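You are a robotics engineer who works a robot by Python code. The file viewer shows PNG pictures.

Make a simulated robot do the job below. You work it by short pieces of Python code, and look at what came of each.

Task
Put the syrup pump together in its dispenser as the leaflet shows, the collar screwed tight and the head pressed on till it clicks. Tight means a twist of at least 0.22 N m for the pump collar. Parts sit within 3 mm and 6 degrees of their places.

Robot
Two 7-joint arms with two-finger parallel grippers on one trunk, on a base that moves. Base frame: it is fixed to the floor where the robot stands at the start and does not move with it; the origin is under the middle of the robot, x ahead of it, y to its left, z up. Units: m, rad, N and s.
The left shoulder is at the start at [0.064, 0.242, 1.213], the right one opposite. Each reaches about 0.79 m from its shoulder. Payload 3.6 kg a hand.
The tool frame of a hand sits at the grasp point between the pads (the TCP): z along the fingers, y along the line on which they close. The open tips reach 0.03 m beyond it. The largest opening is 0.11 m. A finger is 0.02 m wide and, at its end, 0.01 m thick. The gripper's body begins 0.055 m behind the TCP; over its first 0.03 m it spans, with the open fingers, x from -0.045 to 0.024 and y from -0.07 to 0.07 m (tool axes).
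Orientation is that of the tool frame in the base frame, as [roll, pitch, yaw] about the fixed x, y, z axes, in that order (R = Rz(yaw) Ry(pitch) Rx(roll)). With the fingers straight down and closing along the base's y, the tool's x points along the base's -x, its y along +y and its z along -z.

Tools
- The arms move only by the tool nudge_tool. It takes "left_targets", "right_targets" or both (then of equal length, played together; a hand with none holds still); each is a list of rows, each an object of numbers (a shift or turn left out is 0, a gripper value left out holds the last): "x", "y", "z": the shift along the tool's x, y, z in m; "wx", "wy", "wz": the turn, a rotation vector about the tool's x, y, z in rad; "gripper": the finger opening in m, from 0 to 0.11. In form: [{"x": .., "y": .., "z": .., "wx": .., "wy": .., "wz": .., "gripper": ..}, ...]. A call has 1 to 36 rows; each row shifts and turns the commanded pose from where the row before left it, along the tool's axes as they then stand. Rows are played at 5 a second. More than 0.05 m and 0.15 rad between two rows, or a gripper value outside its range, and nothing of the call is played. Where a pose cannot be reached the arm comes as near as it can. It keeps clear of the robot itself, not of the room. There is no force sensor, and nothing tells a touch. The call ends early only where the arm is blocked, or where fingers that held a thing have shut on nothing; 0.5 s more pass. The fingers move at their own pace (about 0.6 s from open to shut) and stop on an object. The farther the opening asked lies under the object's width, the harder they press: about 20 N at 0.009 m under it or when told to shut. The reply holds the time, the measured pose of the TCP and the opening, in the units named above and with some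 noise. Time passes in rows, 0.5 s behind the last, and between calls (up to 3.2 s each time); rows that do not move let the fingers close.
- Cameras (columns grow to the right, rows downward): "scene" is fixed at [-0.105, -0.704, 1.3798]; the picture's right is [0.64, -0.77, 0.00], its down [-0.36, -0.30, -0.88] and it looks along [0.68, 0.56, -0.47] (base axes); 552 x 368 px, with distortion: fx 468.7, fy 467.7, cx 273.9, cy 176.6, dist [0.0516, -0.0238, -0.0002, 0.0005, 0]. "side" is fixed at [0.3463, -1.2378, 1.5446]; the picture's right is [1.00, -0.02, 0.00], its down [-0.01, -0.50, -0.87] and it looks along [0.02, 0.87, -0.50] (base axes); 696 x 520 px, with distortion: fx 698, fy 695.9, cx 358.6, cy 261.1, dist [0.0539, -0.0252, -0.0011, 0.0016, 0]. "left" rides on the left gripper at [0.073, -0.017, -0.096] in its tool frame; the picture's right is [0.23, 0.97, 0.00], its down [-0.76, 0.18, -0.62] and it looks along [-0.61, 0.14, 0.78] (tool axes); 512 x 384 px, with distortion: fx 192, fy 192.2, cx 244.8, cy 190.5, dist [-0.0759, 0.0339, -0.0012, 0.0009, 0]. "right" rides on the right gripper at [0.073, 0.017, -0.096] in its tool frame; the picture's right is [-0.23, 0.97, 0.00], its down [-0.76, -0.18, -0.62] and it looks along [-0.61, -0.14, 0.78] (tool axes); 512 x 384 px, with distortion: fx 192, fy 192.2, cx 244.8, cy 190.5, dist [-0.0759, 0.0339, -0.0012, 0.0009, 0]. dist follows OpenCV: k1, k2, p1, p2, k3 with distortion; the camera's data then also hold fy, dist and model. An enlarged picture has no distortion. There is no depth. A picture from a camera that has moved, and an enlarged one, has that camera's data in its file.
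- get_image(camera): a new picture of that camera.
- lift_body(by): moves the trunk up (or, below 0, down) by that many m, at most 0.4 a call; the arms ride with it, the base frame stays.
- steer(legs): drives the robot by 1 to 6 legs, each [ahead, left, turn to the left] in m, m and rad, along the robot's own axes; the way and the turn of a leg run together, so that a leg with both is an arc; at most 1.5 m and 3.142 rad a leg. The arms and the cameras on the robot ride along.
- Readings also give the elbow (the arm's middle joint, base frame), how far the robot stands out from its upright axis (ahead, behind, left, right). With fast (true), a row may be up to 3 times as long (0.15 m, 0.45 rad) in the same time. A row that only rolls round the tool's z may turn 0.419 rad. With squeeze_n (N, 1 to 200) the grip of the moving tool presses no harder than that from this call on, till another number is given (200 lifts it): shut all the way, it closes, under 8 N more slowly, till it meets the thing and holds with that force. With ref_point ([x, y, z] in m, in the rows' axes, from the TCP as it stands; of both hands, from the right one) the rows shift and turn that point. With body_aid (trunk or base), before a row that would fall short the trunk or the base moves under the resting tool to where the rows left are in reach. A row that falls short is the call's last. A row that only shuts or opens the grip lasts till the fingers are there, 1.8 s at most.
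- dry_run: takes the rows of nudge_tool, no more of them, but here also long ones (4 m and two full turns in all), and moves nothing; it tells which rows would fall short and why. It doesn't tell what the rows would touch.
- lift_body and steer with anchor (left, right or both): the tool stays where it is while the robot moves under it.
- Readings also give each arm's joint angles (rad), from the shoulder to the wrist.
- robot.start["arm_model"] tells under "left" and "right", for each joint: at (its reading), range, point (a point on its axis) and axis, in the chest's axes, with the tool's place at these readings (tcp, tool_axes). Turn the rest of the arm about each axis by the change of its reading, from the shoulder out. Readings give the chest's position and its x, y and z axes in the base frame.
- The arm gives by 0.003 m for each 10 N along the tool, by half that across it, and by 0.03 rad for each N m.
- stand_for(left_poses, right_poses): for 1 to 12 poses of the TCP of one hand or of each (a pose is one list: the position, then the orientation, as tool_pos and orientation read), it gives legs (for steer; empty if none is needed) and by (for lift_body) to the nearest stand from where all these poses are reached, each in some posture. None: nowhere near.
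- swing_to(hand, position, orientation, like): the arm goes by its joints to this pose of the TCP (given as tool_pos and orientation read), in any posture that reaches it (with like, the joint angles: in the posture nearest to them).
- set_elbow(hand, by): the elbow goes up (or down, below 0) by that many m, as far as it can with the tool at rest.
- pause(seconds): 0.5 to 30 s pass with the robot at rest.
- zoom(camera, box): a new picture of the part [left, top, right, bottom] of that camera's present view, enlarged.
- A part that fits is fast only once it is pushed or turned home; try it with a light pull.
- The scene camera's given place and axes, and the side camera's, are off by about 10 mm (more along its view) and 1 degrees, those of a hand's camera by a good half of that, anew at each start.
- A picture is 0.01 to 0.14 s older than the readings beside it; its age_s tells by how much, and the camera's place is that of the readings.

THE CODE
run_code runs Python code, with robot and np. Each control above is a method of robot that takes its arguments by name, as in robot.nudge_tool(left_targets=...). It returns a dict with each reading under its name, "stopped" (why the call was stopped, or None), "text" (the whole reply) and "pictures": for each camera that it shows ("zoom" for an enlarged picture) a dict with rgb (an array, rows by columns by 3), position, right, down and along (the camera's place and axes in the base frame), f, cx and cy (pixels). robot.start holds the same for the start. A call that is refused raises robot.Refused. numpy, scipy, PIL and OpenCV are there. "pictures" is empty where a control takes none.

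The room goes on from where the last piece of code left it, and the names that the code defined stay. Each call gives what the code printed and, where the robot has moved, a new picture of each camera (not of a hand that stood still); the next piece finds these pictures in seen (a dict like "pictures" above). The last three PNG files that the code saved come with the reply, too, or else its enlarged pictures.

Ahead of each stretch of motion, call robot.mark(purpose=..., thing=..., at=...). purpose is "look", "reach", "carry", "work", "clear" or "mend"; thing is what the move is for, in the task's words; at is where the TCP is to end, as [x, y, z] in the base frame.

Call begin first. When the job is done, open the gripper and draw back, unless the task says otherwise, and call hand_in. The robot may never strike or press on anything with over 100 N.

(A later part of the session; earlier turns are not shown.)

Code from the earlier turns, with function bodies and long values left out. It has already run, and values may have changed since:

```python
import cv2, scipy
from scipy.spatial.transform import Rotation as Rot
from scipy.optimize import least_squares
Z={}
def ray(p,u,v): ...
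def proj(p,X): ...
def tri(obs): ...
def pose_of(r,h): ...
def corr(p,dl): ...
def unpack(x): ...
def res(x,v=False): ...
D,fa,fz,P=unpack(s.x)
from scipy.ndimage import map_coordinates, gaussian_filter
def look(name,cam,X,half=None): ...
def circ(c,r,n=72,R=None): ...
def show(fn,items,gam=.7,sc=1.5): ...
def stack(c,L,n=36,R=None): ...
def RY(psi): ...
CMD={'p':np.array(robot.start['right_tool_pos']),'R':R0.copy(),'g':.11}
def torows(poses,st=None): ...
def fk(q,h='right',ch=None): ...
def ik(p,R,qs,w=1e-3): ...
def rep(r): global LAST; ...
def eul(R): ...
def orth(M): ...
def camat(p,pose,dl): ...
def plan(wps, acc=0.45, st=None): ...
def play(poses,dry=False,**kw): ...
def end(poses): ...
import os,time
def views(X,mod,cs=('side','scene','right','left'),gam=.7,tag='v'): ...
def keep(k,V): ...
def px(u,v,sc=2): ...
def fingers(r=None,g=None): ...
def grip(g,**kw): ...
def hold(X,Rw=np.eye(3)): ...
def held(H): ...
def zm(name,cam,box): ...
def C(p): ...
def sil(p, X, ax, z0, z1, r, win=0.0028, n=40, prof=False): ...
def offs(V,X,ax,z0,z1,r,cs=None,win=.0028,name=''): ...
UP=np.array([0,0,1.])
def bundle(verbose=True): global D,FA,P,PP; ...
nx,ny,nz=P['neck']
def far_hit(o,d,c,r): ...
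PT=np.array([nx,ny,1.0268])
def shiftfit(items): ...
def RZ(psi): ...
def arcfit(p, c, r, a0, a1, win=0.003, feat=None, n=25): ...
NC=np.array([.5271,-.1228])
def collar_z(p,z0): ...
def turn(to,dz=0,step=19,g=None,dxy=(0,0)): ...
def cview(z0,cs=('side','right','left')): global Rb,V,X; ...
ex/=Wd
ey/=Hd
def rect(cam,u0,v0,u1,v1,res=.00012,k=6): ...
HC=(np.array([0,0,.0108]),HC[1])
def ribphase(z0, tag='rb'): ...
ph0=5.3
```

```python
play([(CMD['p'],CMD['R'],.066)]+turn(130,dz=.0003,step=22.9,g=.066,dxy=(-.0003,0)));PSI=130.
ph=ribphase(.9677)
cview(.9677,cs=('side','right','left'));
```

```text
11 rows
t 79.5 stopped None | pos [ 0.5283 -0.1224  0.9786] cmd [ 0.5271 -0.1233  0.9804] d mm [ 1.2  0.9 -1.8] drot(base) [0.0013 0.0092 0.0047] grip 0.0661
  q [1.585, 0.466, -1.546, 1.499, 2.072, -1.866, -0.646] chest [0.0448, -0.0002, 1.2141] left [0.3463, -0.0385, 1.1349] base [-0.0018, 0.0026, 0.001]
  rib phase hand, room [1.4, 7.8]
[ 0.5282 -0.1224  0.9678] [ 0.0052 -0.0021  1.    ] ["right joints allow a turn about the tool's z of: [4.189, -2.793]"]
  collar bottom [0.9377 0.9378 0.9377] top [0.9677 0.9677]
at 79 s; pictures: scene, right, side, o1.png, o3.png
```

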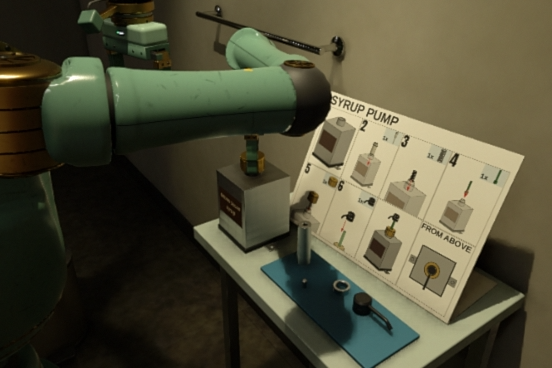

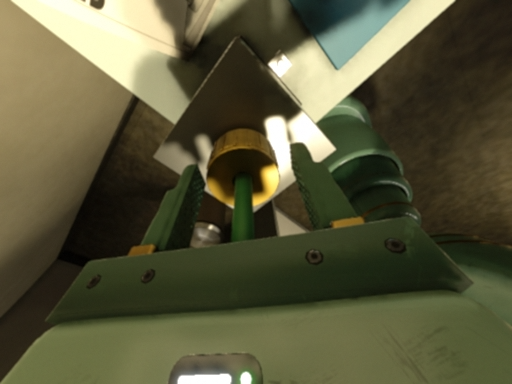

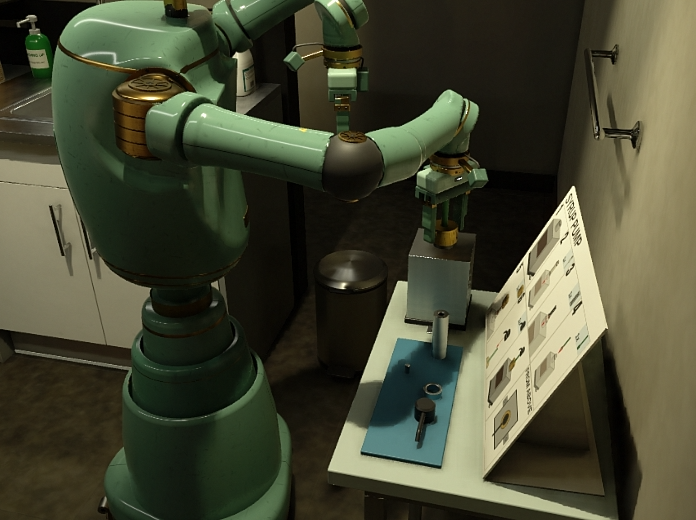

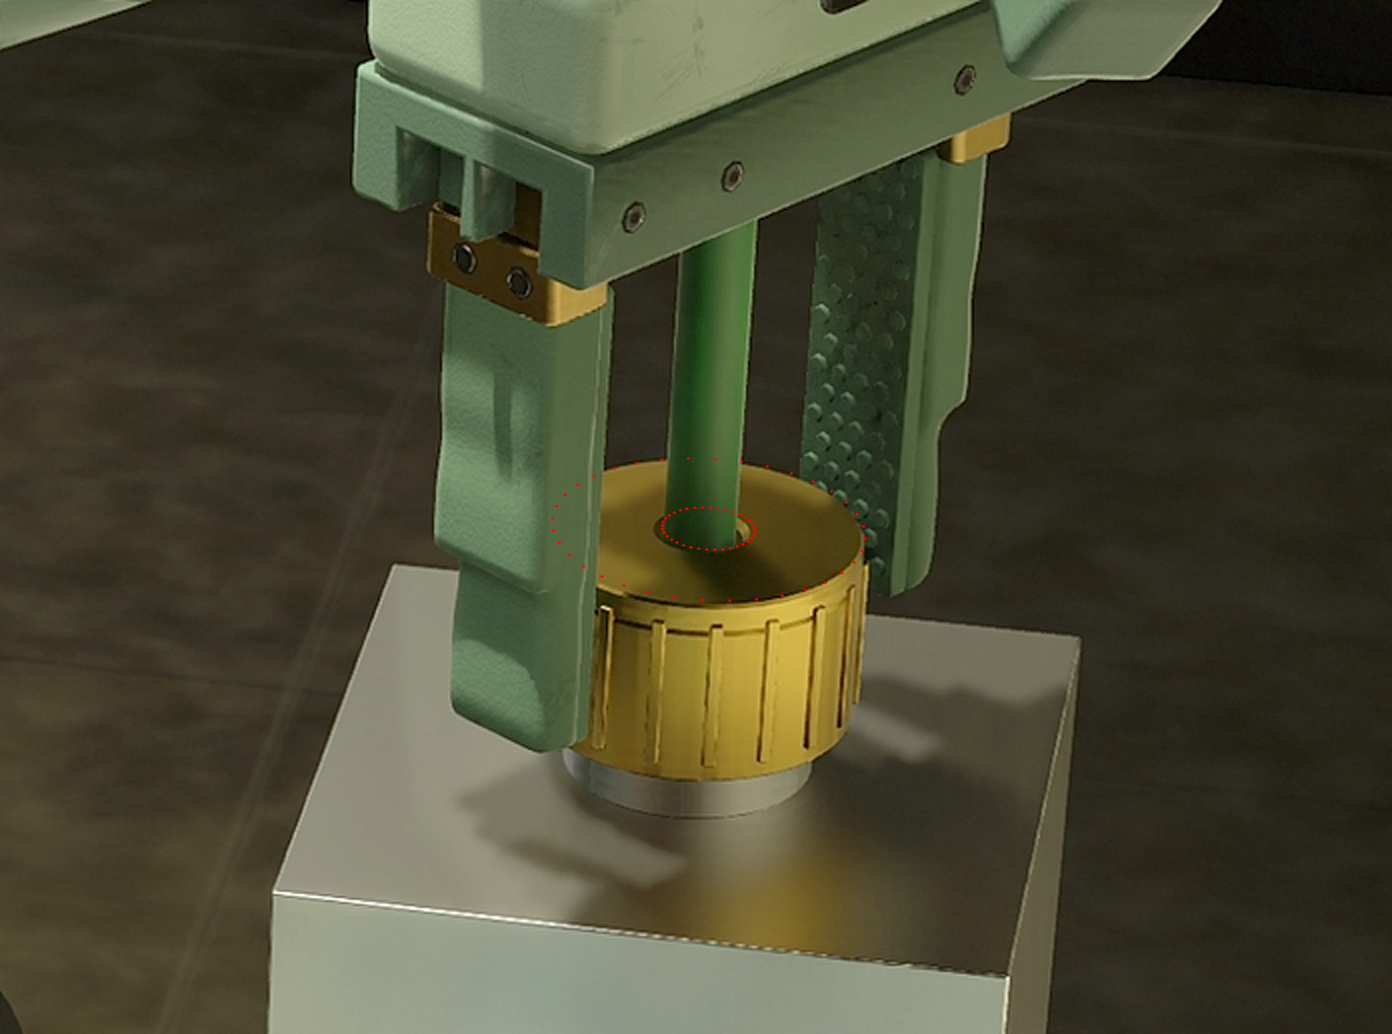

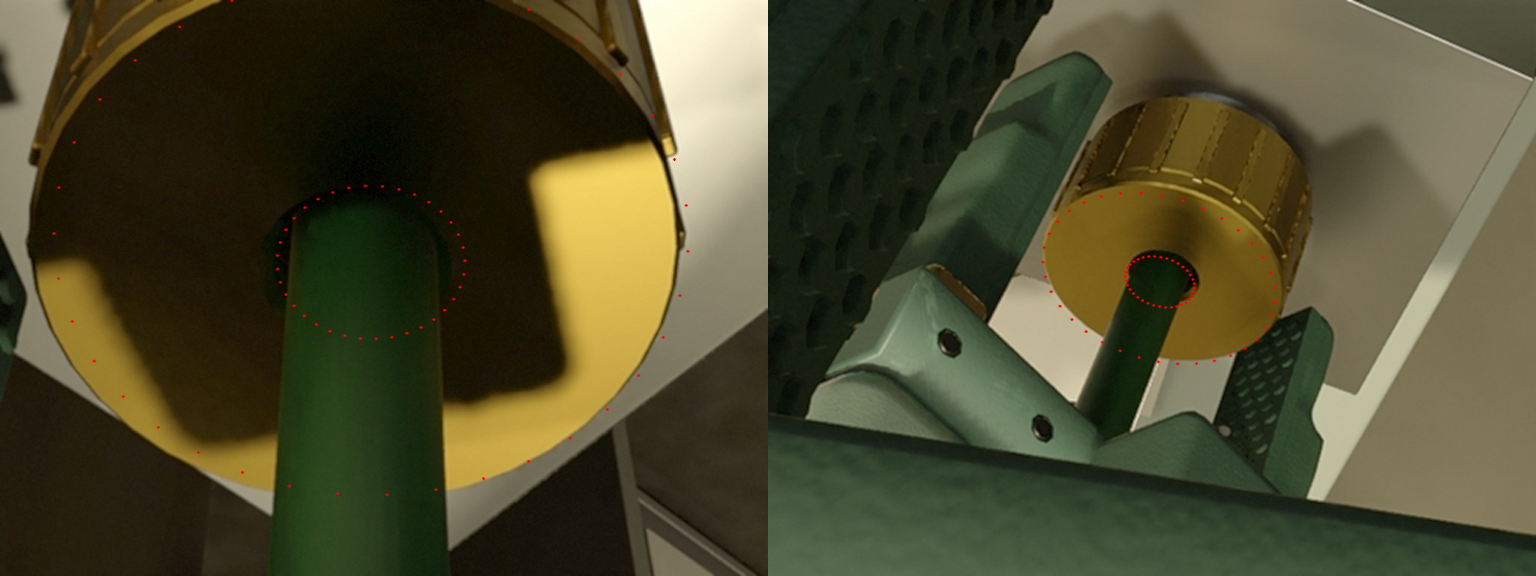

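```python
room=7.8
play([(CMD['p']+[.0006,.0005,0],CMD['R'],0.)],squeeze_n=16)
print(ribphase(.9677))
for k in range(6):
    play(turn(PSI-17,dz=-.0001,step=8.6));PSI-=17
    ph=ribphase(.9675);moved=(room-ph[1]+1.5)%20-1.5;room=ph[1];print('  PSI',PSI,'collar turned',round(moved,1))
    if LAST['stopped'] or moved<14:break
cview(.9675,cs=('side','right'));
```

```text
1 rows
t 80.5 stopped None | pos [ 0.5279 -0.1229  0.9787] cmd [ 0.5277 -0.1228  0.9804] d mm [ 0.2 -0.1 -1.7] drot(base) [0.0013 0.0092 0.0067] grip 0.0486
  q [1.585, 0.463, -1.546, 1.494, 2.073, -1.866, -0.649] chest [0.0451, -0.0, 1.214] left [0.3465, -0.0383, 1.1347] base [-0.0018, 0.0026, 0.001]
  rib phase hand, room [17.3, 7.4]
[17.3, 7.4]
2 rows
t 81.3 stopped None | pos [ 0.5269 -0.1217  0.9774] cmd [ 0.5277 -0.1228  0.9803] d mm [-0.8  1.1 -2.9] drot(base) [-0.0015  0.0031  0.0084] grip 0.0473
  q [1.614, 0.461, -1.592, 1.497, 2.077, -1.826, -0.365] chest [0.0449, 0.0001, 1.214] left [0.3464, -0.0382, 1.1348] base [-0.0018, 0.0026, 0.001]
  rib phase hand, room [14.3, 7.1]
  PSI 113.0 collar turned 0.7
[ 0.5269 -0.1217  0.9666] [-0.0009  0.0007  1.    ] ["right joints allow a turn about the tool's z of: [3.84, -2.793]"]
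  collar bottom [0.9377 0.9378 0.9377] top [0.9677 0.9677]
at 81 s; pictures: scene, right, side, o1.png, o3.png
```

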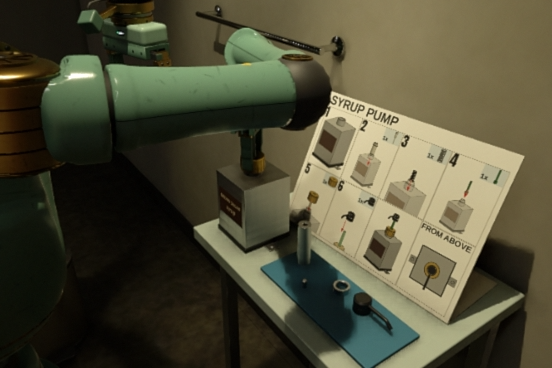

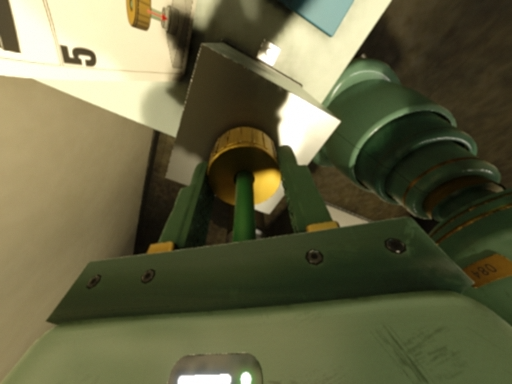

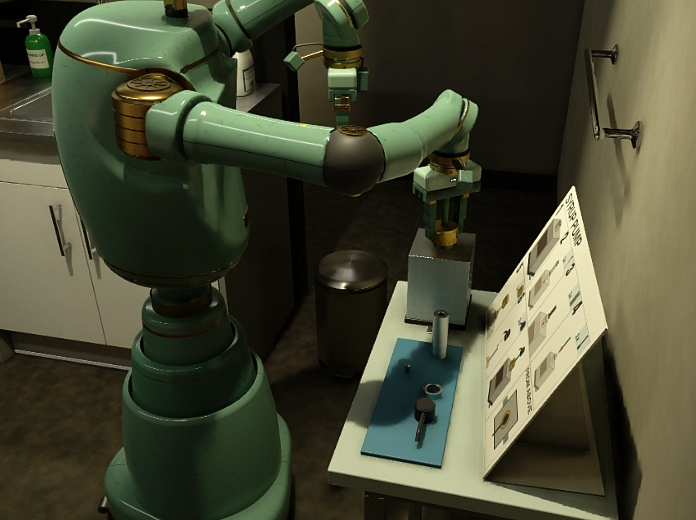

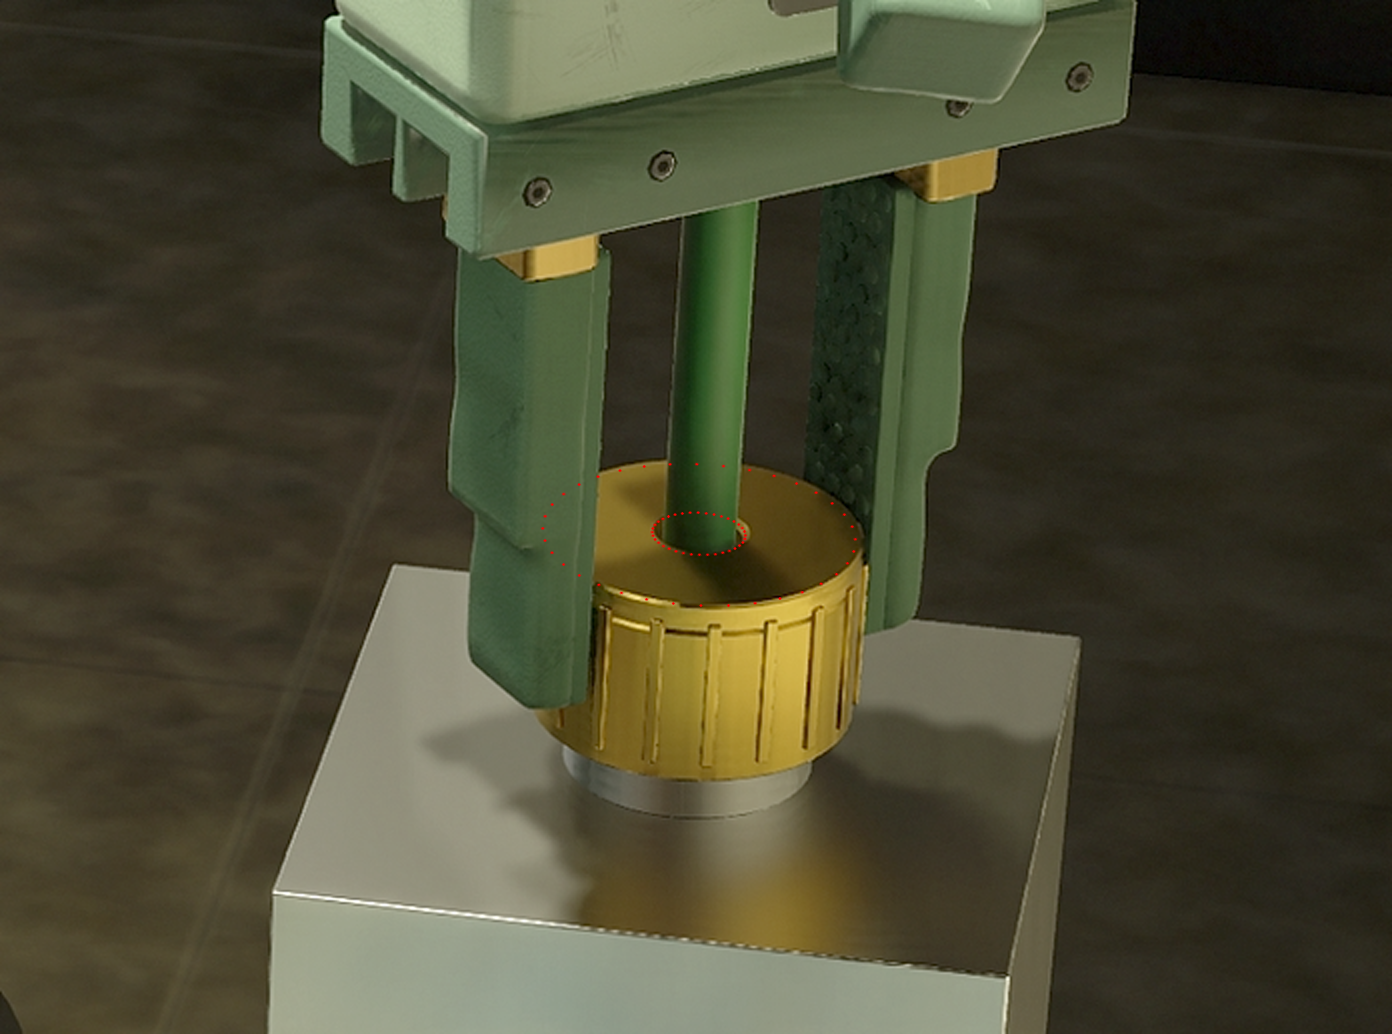

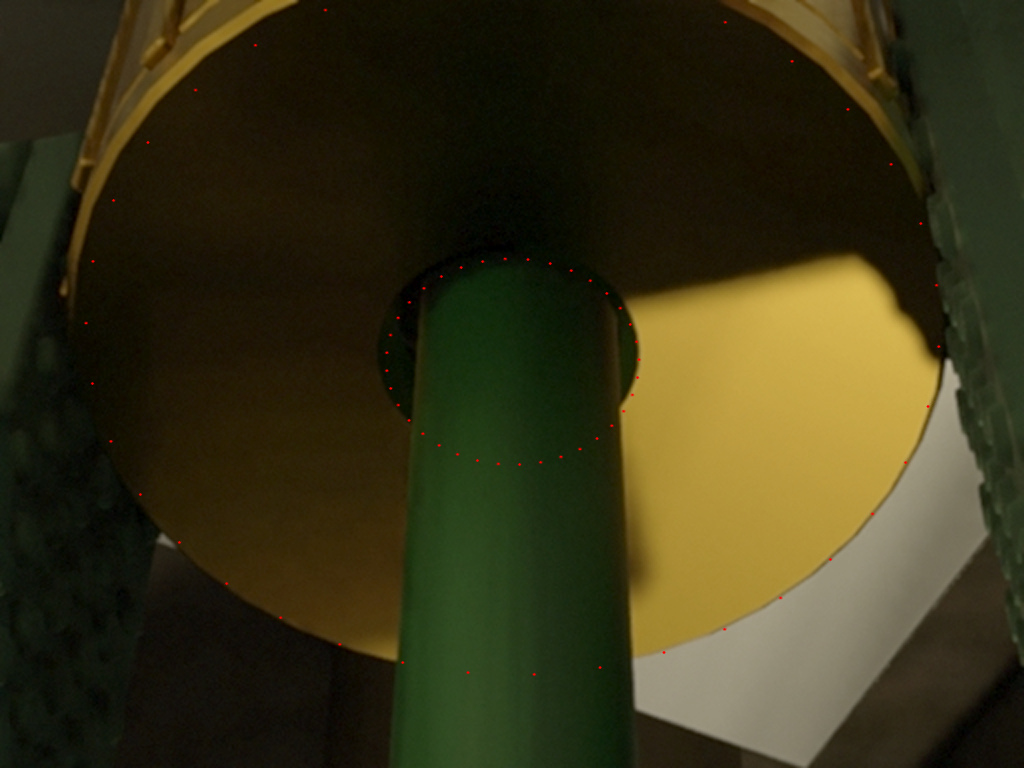

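```python
play([(CMD['p'],CMD['R'],0.)]+turn(PSI-24,step=6),squeeze_n=200);PSI-=24
ph=ribphase(.9677);collar_z(Z['rbside'],.9677)
loaded=LAST;imA=robot.get_image(camera='right')['pictures']['right'];zA=zm('zA','right',[20,20,190,148]);sA=look('sA','side',[nx,ny,1.0]);time.sleep(.05)
show('o1.png',[(zA,[]),(sA,[])],sc=1)
```

```text
5 rows
t 82.6 stopped None | pos [ 0.5292 -0.1228  0.9777] cmd [ 0.5277 -0.1228  0.9803] d mm [ 1.5  0.  -2.6] drot(base) [-0.0028  0.0024  0.0122] grip 0.0484
  q [1.656, 0.463, -1.653, 1.499, 2.089, -1.77, 0.023] chest [0.0449, -0.0003, 1.2141] left [0.3464, -0.0386, 1.1348] base [-0.0018, 0.0026, 0.001]
  rib phase hand, room [14.8, 4.1]
  collar bottom [0.9377 0.9378 0.9376] top [0.9676 0.9677]
at 83 s; pictures: scene, right, side, o1.png
```

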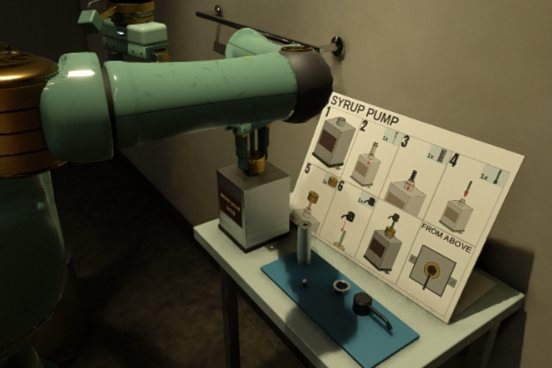

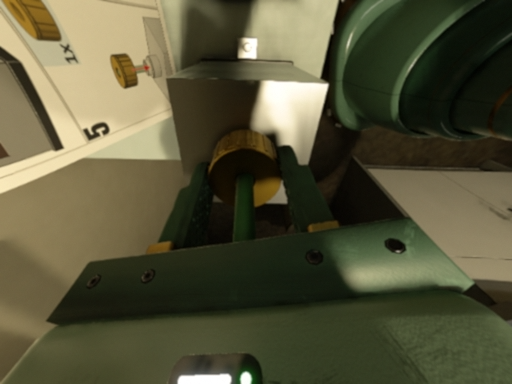

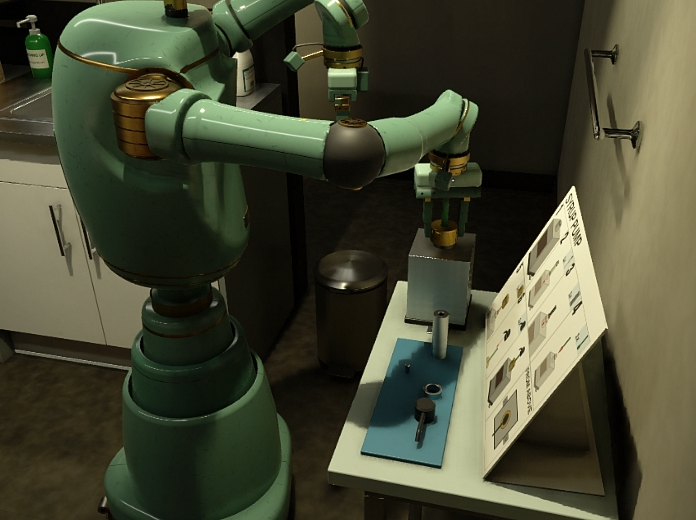

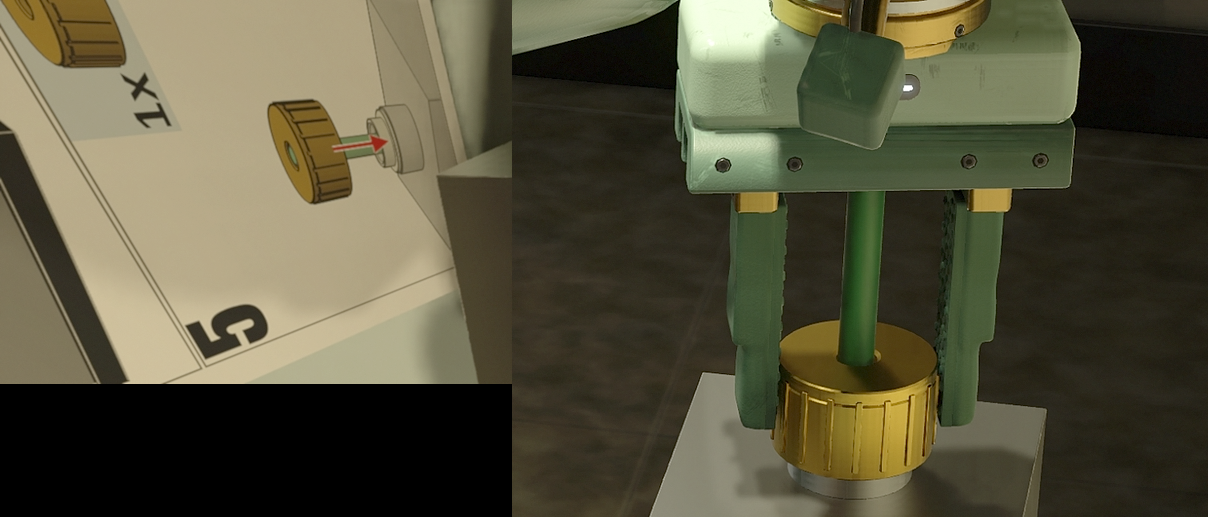

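```python
robot.mark(purpose='clear',thing='pump collar',at=[float(nx),float(ny),1.08])
grip(.062)
imB=robot.get_image(camera='right')['pictures']['right'];zB=zm('zB','right',[20,20,190,148]);sB=look('sB','side',[nx,ny,1.0])
print('reading change',Rot.from_matrix(pose_of(LAST,'right')[1]@pose_of(loaded,'right')[1].T).as_rotvec())
def track(a,b,mask=None,n=300):
    ga,gb=[cv2.cvtColor(x['rgb'],cv2.COLOR_RGB2GRAY) for x in(a,b)];gb=np.clip(gb*(ga.mean()/gb.mean()),0,255).astype(np.uint8)
    p0=cv2.goodFeaturesToTrack(ga,n,.03,6,mask=mask);p1,st,er=cv2.calcOpticalFlowPyrLK(ga,gb,p0,None,winSize=(15,15));k=st.ravel()==1;return p0[k,0],p1[k,0]
p0,p1=track(zA,zB);qa=C(zA);nrm=np.cross(ex,ey);pts=[]
k=p0[:,0]<420;p0,p1=p0[k],p1[k]
for u,v in p0:
    o,d=ray(qa,u,v);pts.append(o+d*((P['btl']-o)@nrm)/(d@nrm))
pts=np.array(pts);t0=pose_of(loaded,'right')[0]
m=np.zeros((384,512),np.uint8);m[:270,400:]=255;imA['cam']='right';imA['pose']=pose_of(loaded,'right');qf=C(imA);f0,f1=track(imA,imB,m);fp=np.array([ray(qf,u,v)[0]+1.0*ray(qf,u,v)[1] for u,v in f0])
def rs(x):
    Rm=Rot.from_rotvec(x[3:]).as_matrix();g=lambda X:(X-t0-x[:3])@Rm+t0
    return np.r_[(proj(qa,g(pts))-p1).ravel(),(proj(qf,g(fp))-f1).ravel()]
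s=least_squares(rs,np.zeros(6),x_scale=.001,loss='soft_l1',f_scale=.2);print('hand moved by',s.x,'rms',np.median(abs(s.fun)),len(pts),len(fp))
ribphase(.9677);time.sleep(.05);show('o1.png',[(sB,[])],sc=1.5)
```

```text
t 83.4 stopped None | pos [ 0.5272 -0.1233  0.9786] cmd [ 0.5277 -0.1228  0.9803] d mm [-0.5 -0.5 -1.7] drot(base) [-0.0038  0.0025  0.0012] grip 0.0623
  q [1.656, 0.464, -1.655, 1.503, 2.089, -1.768, 0.033] chest [0.0448, -0.0003, 1.2141] left [0.3463, -0.0386, 1.1348] base [-0.0018, 0.0026, 0.001]
reading change [-0.001  0.    -0.011]
hand moved by [-0.0007 -0.0003 -0.0003 -0.0006  0.0008 -0.0106] rms 0.057379937583505125 87 20
  rib phase hand, room [17.0, 4.1]
at 83 s; pictures: scene, right, side, o1.png
```

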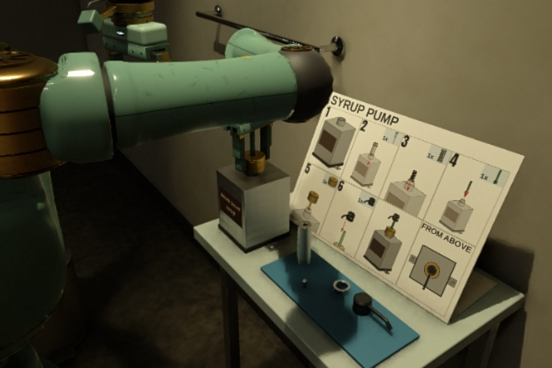

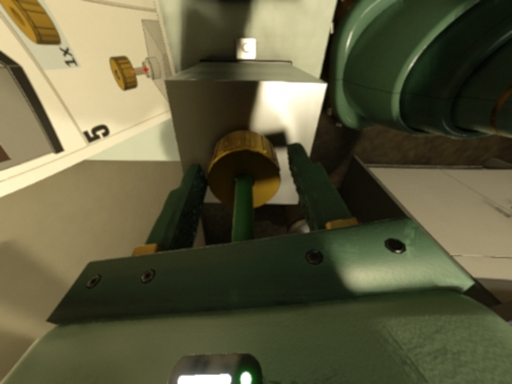

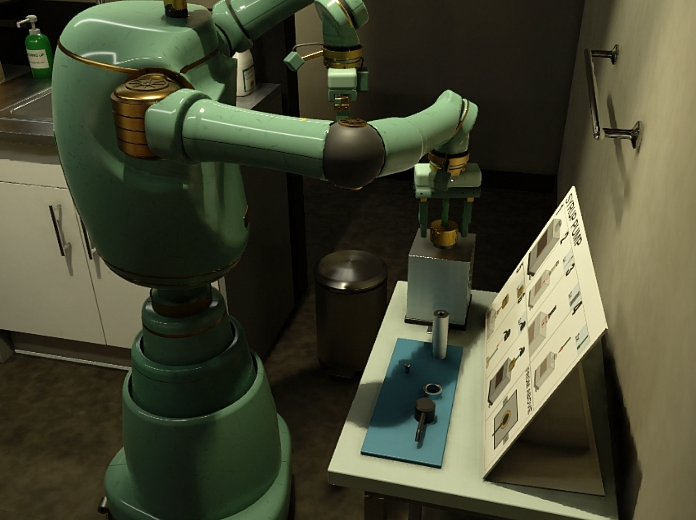

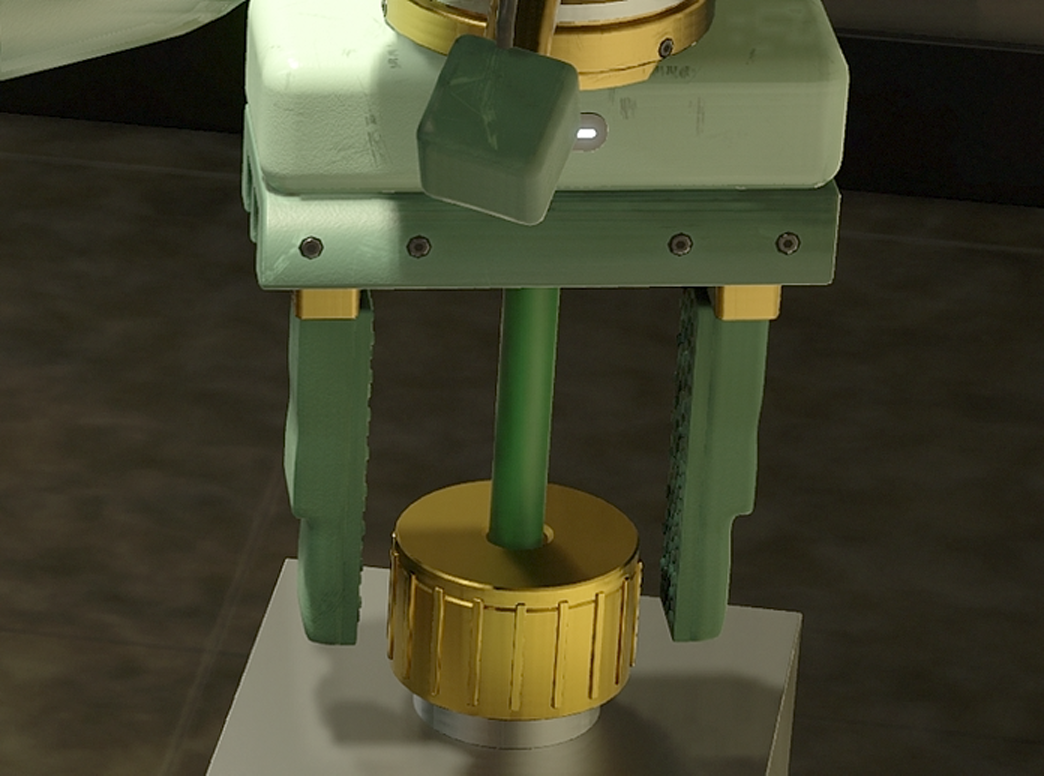

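```python
hx,hy,hz=P['head'];hy+=.0003;HT=np.array([hx,hy,.8157]);c=CMD['p'].copy()
robot.mark(purpose='reach',thing='head',at=[float(hx),float(hy),.825])
play(plan([dict(p=[c[0],c[1],1.097],b=.022,v=.16),dict(p=[hx,hy,.99],R=RZ(76),g=.052,b=.07),dict(p=[hx,hy,.885],R=RZ(74.5),v=.18),dict(p=[hx,hy,.863],v=.07)],acc=.35));PSI=74.5
HEAD=[(0,.0125),(-.003,.0155),(-.0268,.0155)]
def spout(c,ang,R=np.eye(3)):
    d=np.array([np.cos(np.radians(ang)),np.sin(np.radians(ang)),0]);return [c+np.array([d*s+[0,0,-.0075] for s in np.linspace(.016,.055,14)])@R.T]
mod=stack(HT,HEAD)+spout(HT,-105.5)+fingers()
V={c:look('v'+c,c,HT+[-.004,-.015,0],3 if c=='right' else 6) for c in('side','scene','right','left')};time.sleep(.05)
show('o1.png',[(V['side'],mod)],sc=2,gam=.5);show('o2.png',[(V['scene'],mod)],sc=2,gam=.5);show('o3.png',[(V['right'],mod),(V['left'],mod)],gam=.5)
```

```text
18 rows
t 87.3 stopped None | pos [ 0.4666 -0.4273  0.8603] cmd [ 0.4667 -0.4269  0.863 ] d mm [-0.1 -0.4 -2.7] drot(base) [-0.0048  0.0045  0.0023] grip 0.0526
  q [1.382, 1.14, -1.667, 1.543, 1.843, -1.412, -0.466] chest [0.0447, -0.0005, 1.2141] left [0.3462, -0.0388, 1.1348] base [-0.0018, 0.0026, 0.001]
at 87 s; pictures: scene, right, side, o1.png, o2.png, o3.png
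```

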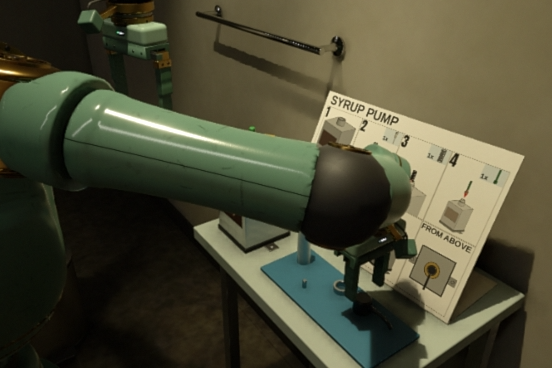

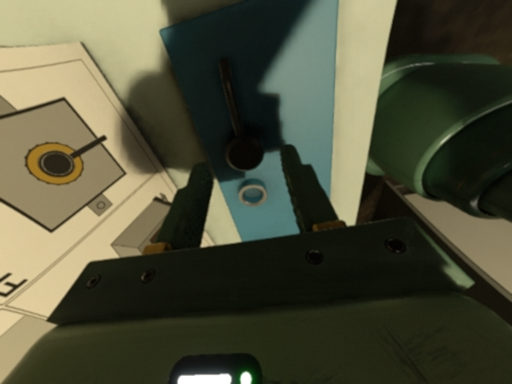

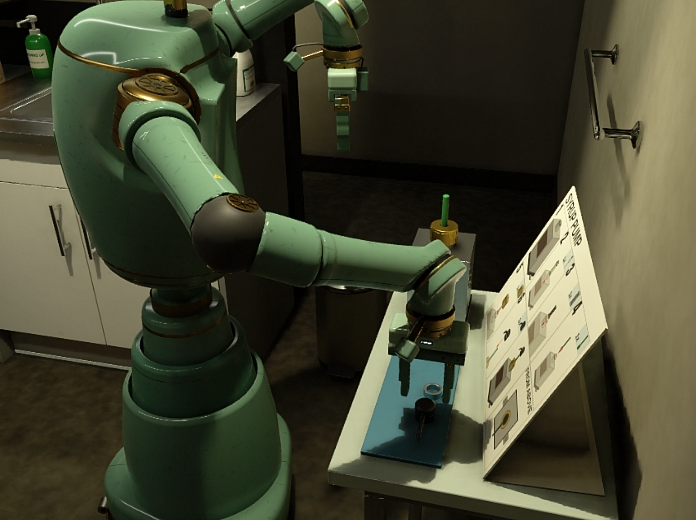

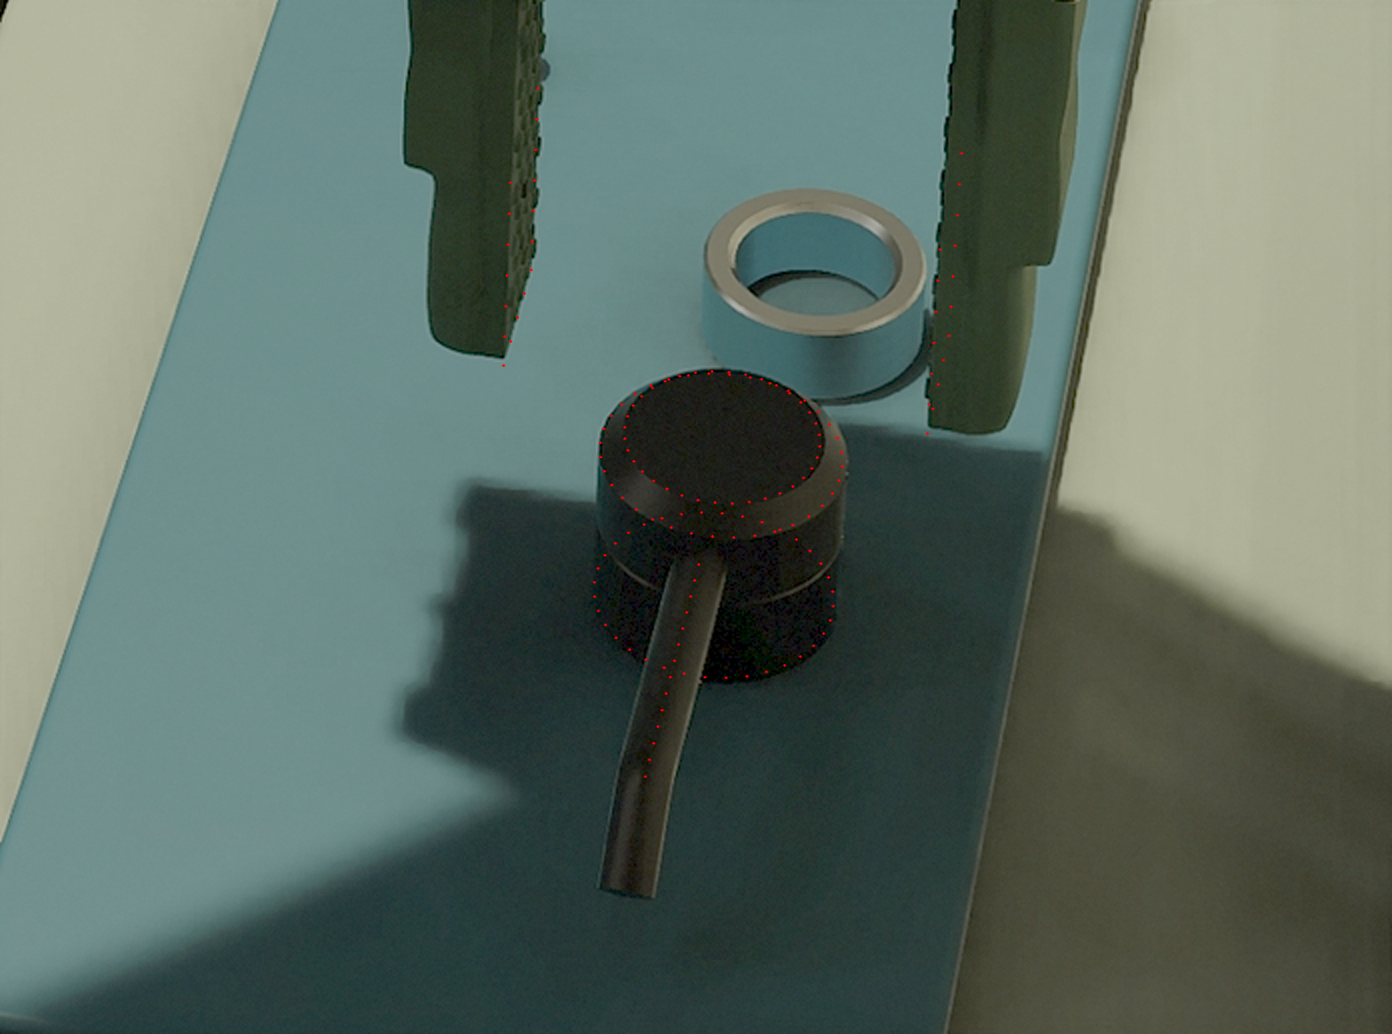

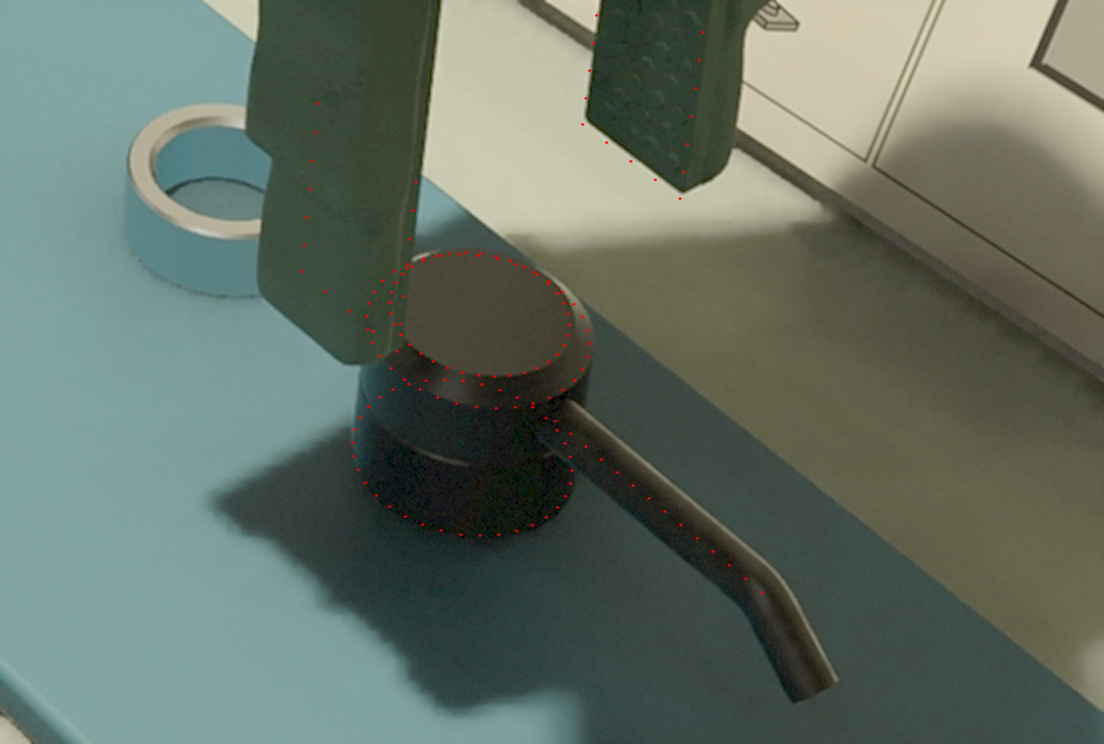

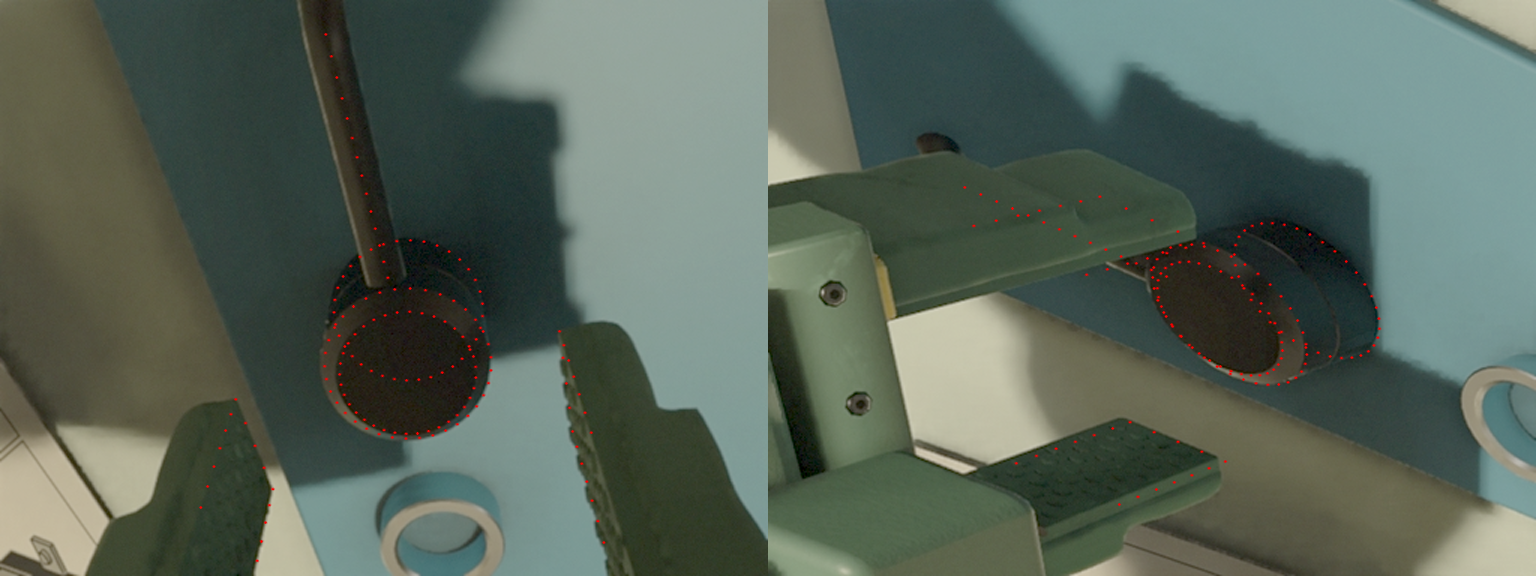

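```python
c=CMD['p'].copy()
ps=plan([dict(p=[c[0]-.0002,c[1]+.0005,.8257],g=.044,v=.06)],acc=.25);ps.append((ps[-1][0],ps[-1][1],0.))
play(ps)
HH=(np.array([0,0,.0085]),np.diag([1.,-1,-1]));X,Rb=held(HH)
mod=stack(HT,HEAD)+spout(HT,-105.2)+fingers()
V={c:look('v'+c,c,HT+[-.004,-.015,0],3 if c=='right' else 6) for c in('side','scene','right')}
SV={c:look('st'+c,c,[nx,ny,1.0]) for c in('side','left')};time.sleep(.05)
show('o1.png',[(V['side'],mod)],sc=2,gam=.5);show('o2.png',[(SV['side'],stack(PT,[(0,.0045)])),(SV['left'],stack(PT,[(0,.0045)]))],sc=1.5);show('o3.png',[(V['right'],stack(X,HEAD,R=Rb)+spout(X,0,Rb)+fingers())],sc=2,gam=.5)
offs(SV,PT,UP,-.05,-.04,.0053,name='stem low');offs(SV,PT,UP,-.02,-.012,.0053,name='stem high');
```

```text
6 rows
t 89.2 stopped None | pos [ 0.4658 -0.4273  0.8242] cmd [ 0.4665 -0.4264  0.8257] d mm [-0.7 -0.9 -1.5] drot(base) [0.0032 0.0035 0.0013] grip 0.0311
  q [1.304, 1.096, -1.667, 1.473, 1.792, -1.311, -0.518] chest [0.0447, -0.0005, 1.2141] left [0.3462, -0.0387, 1.1349] base [-0.0018, 0.0026, 0.001]
  stem low side: lat [ 0.99 -0.15] off -0.24 r 5.58 edges [-5.82  5.34] str [14.8 12.7]
  stem low left: lat [-0.25 -0.97] off -0.04 r 5.30 edges [-5.34  5.26] str [6.1 4.5]
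   stem low -> d mm [-0.23  0.1 ] abs [ 0.527  -0.1226  0.9818]
  stem high side: lat [ 0.99 -0.15] off -0.20 r 5.58 edges [-5.78  5.38] str [24.7 20.2]
  stem high left: lat [-0.25 -0.97] off 1.28 r 6.78 edges [-5.5   8.06] str [20.6  9.3]
   stem high -> d mm [-0.39 -1.22] abs [ 0.5268 -0.1239  1.0108]
at 89 s; pictures: scene, right, side, o1.png, o2.png, o3.png
```

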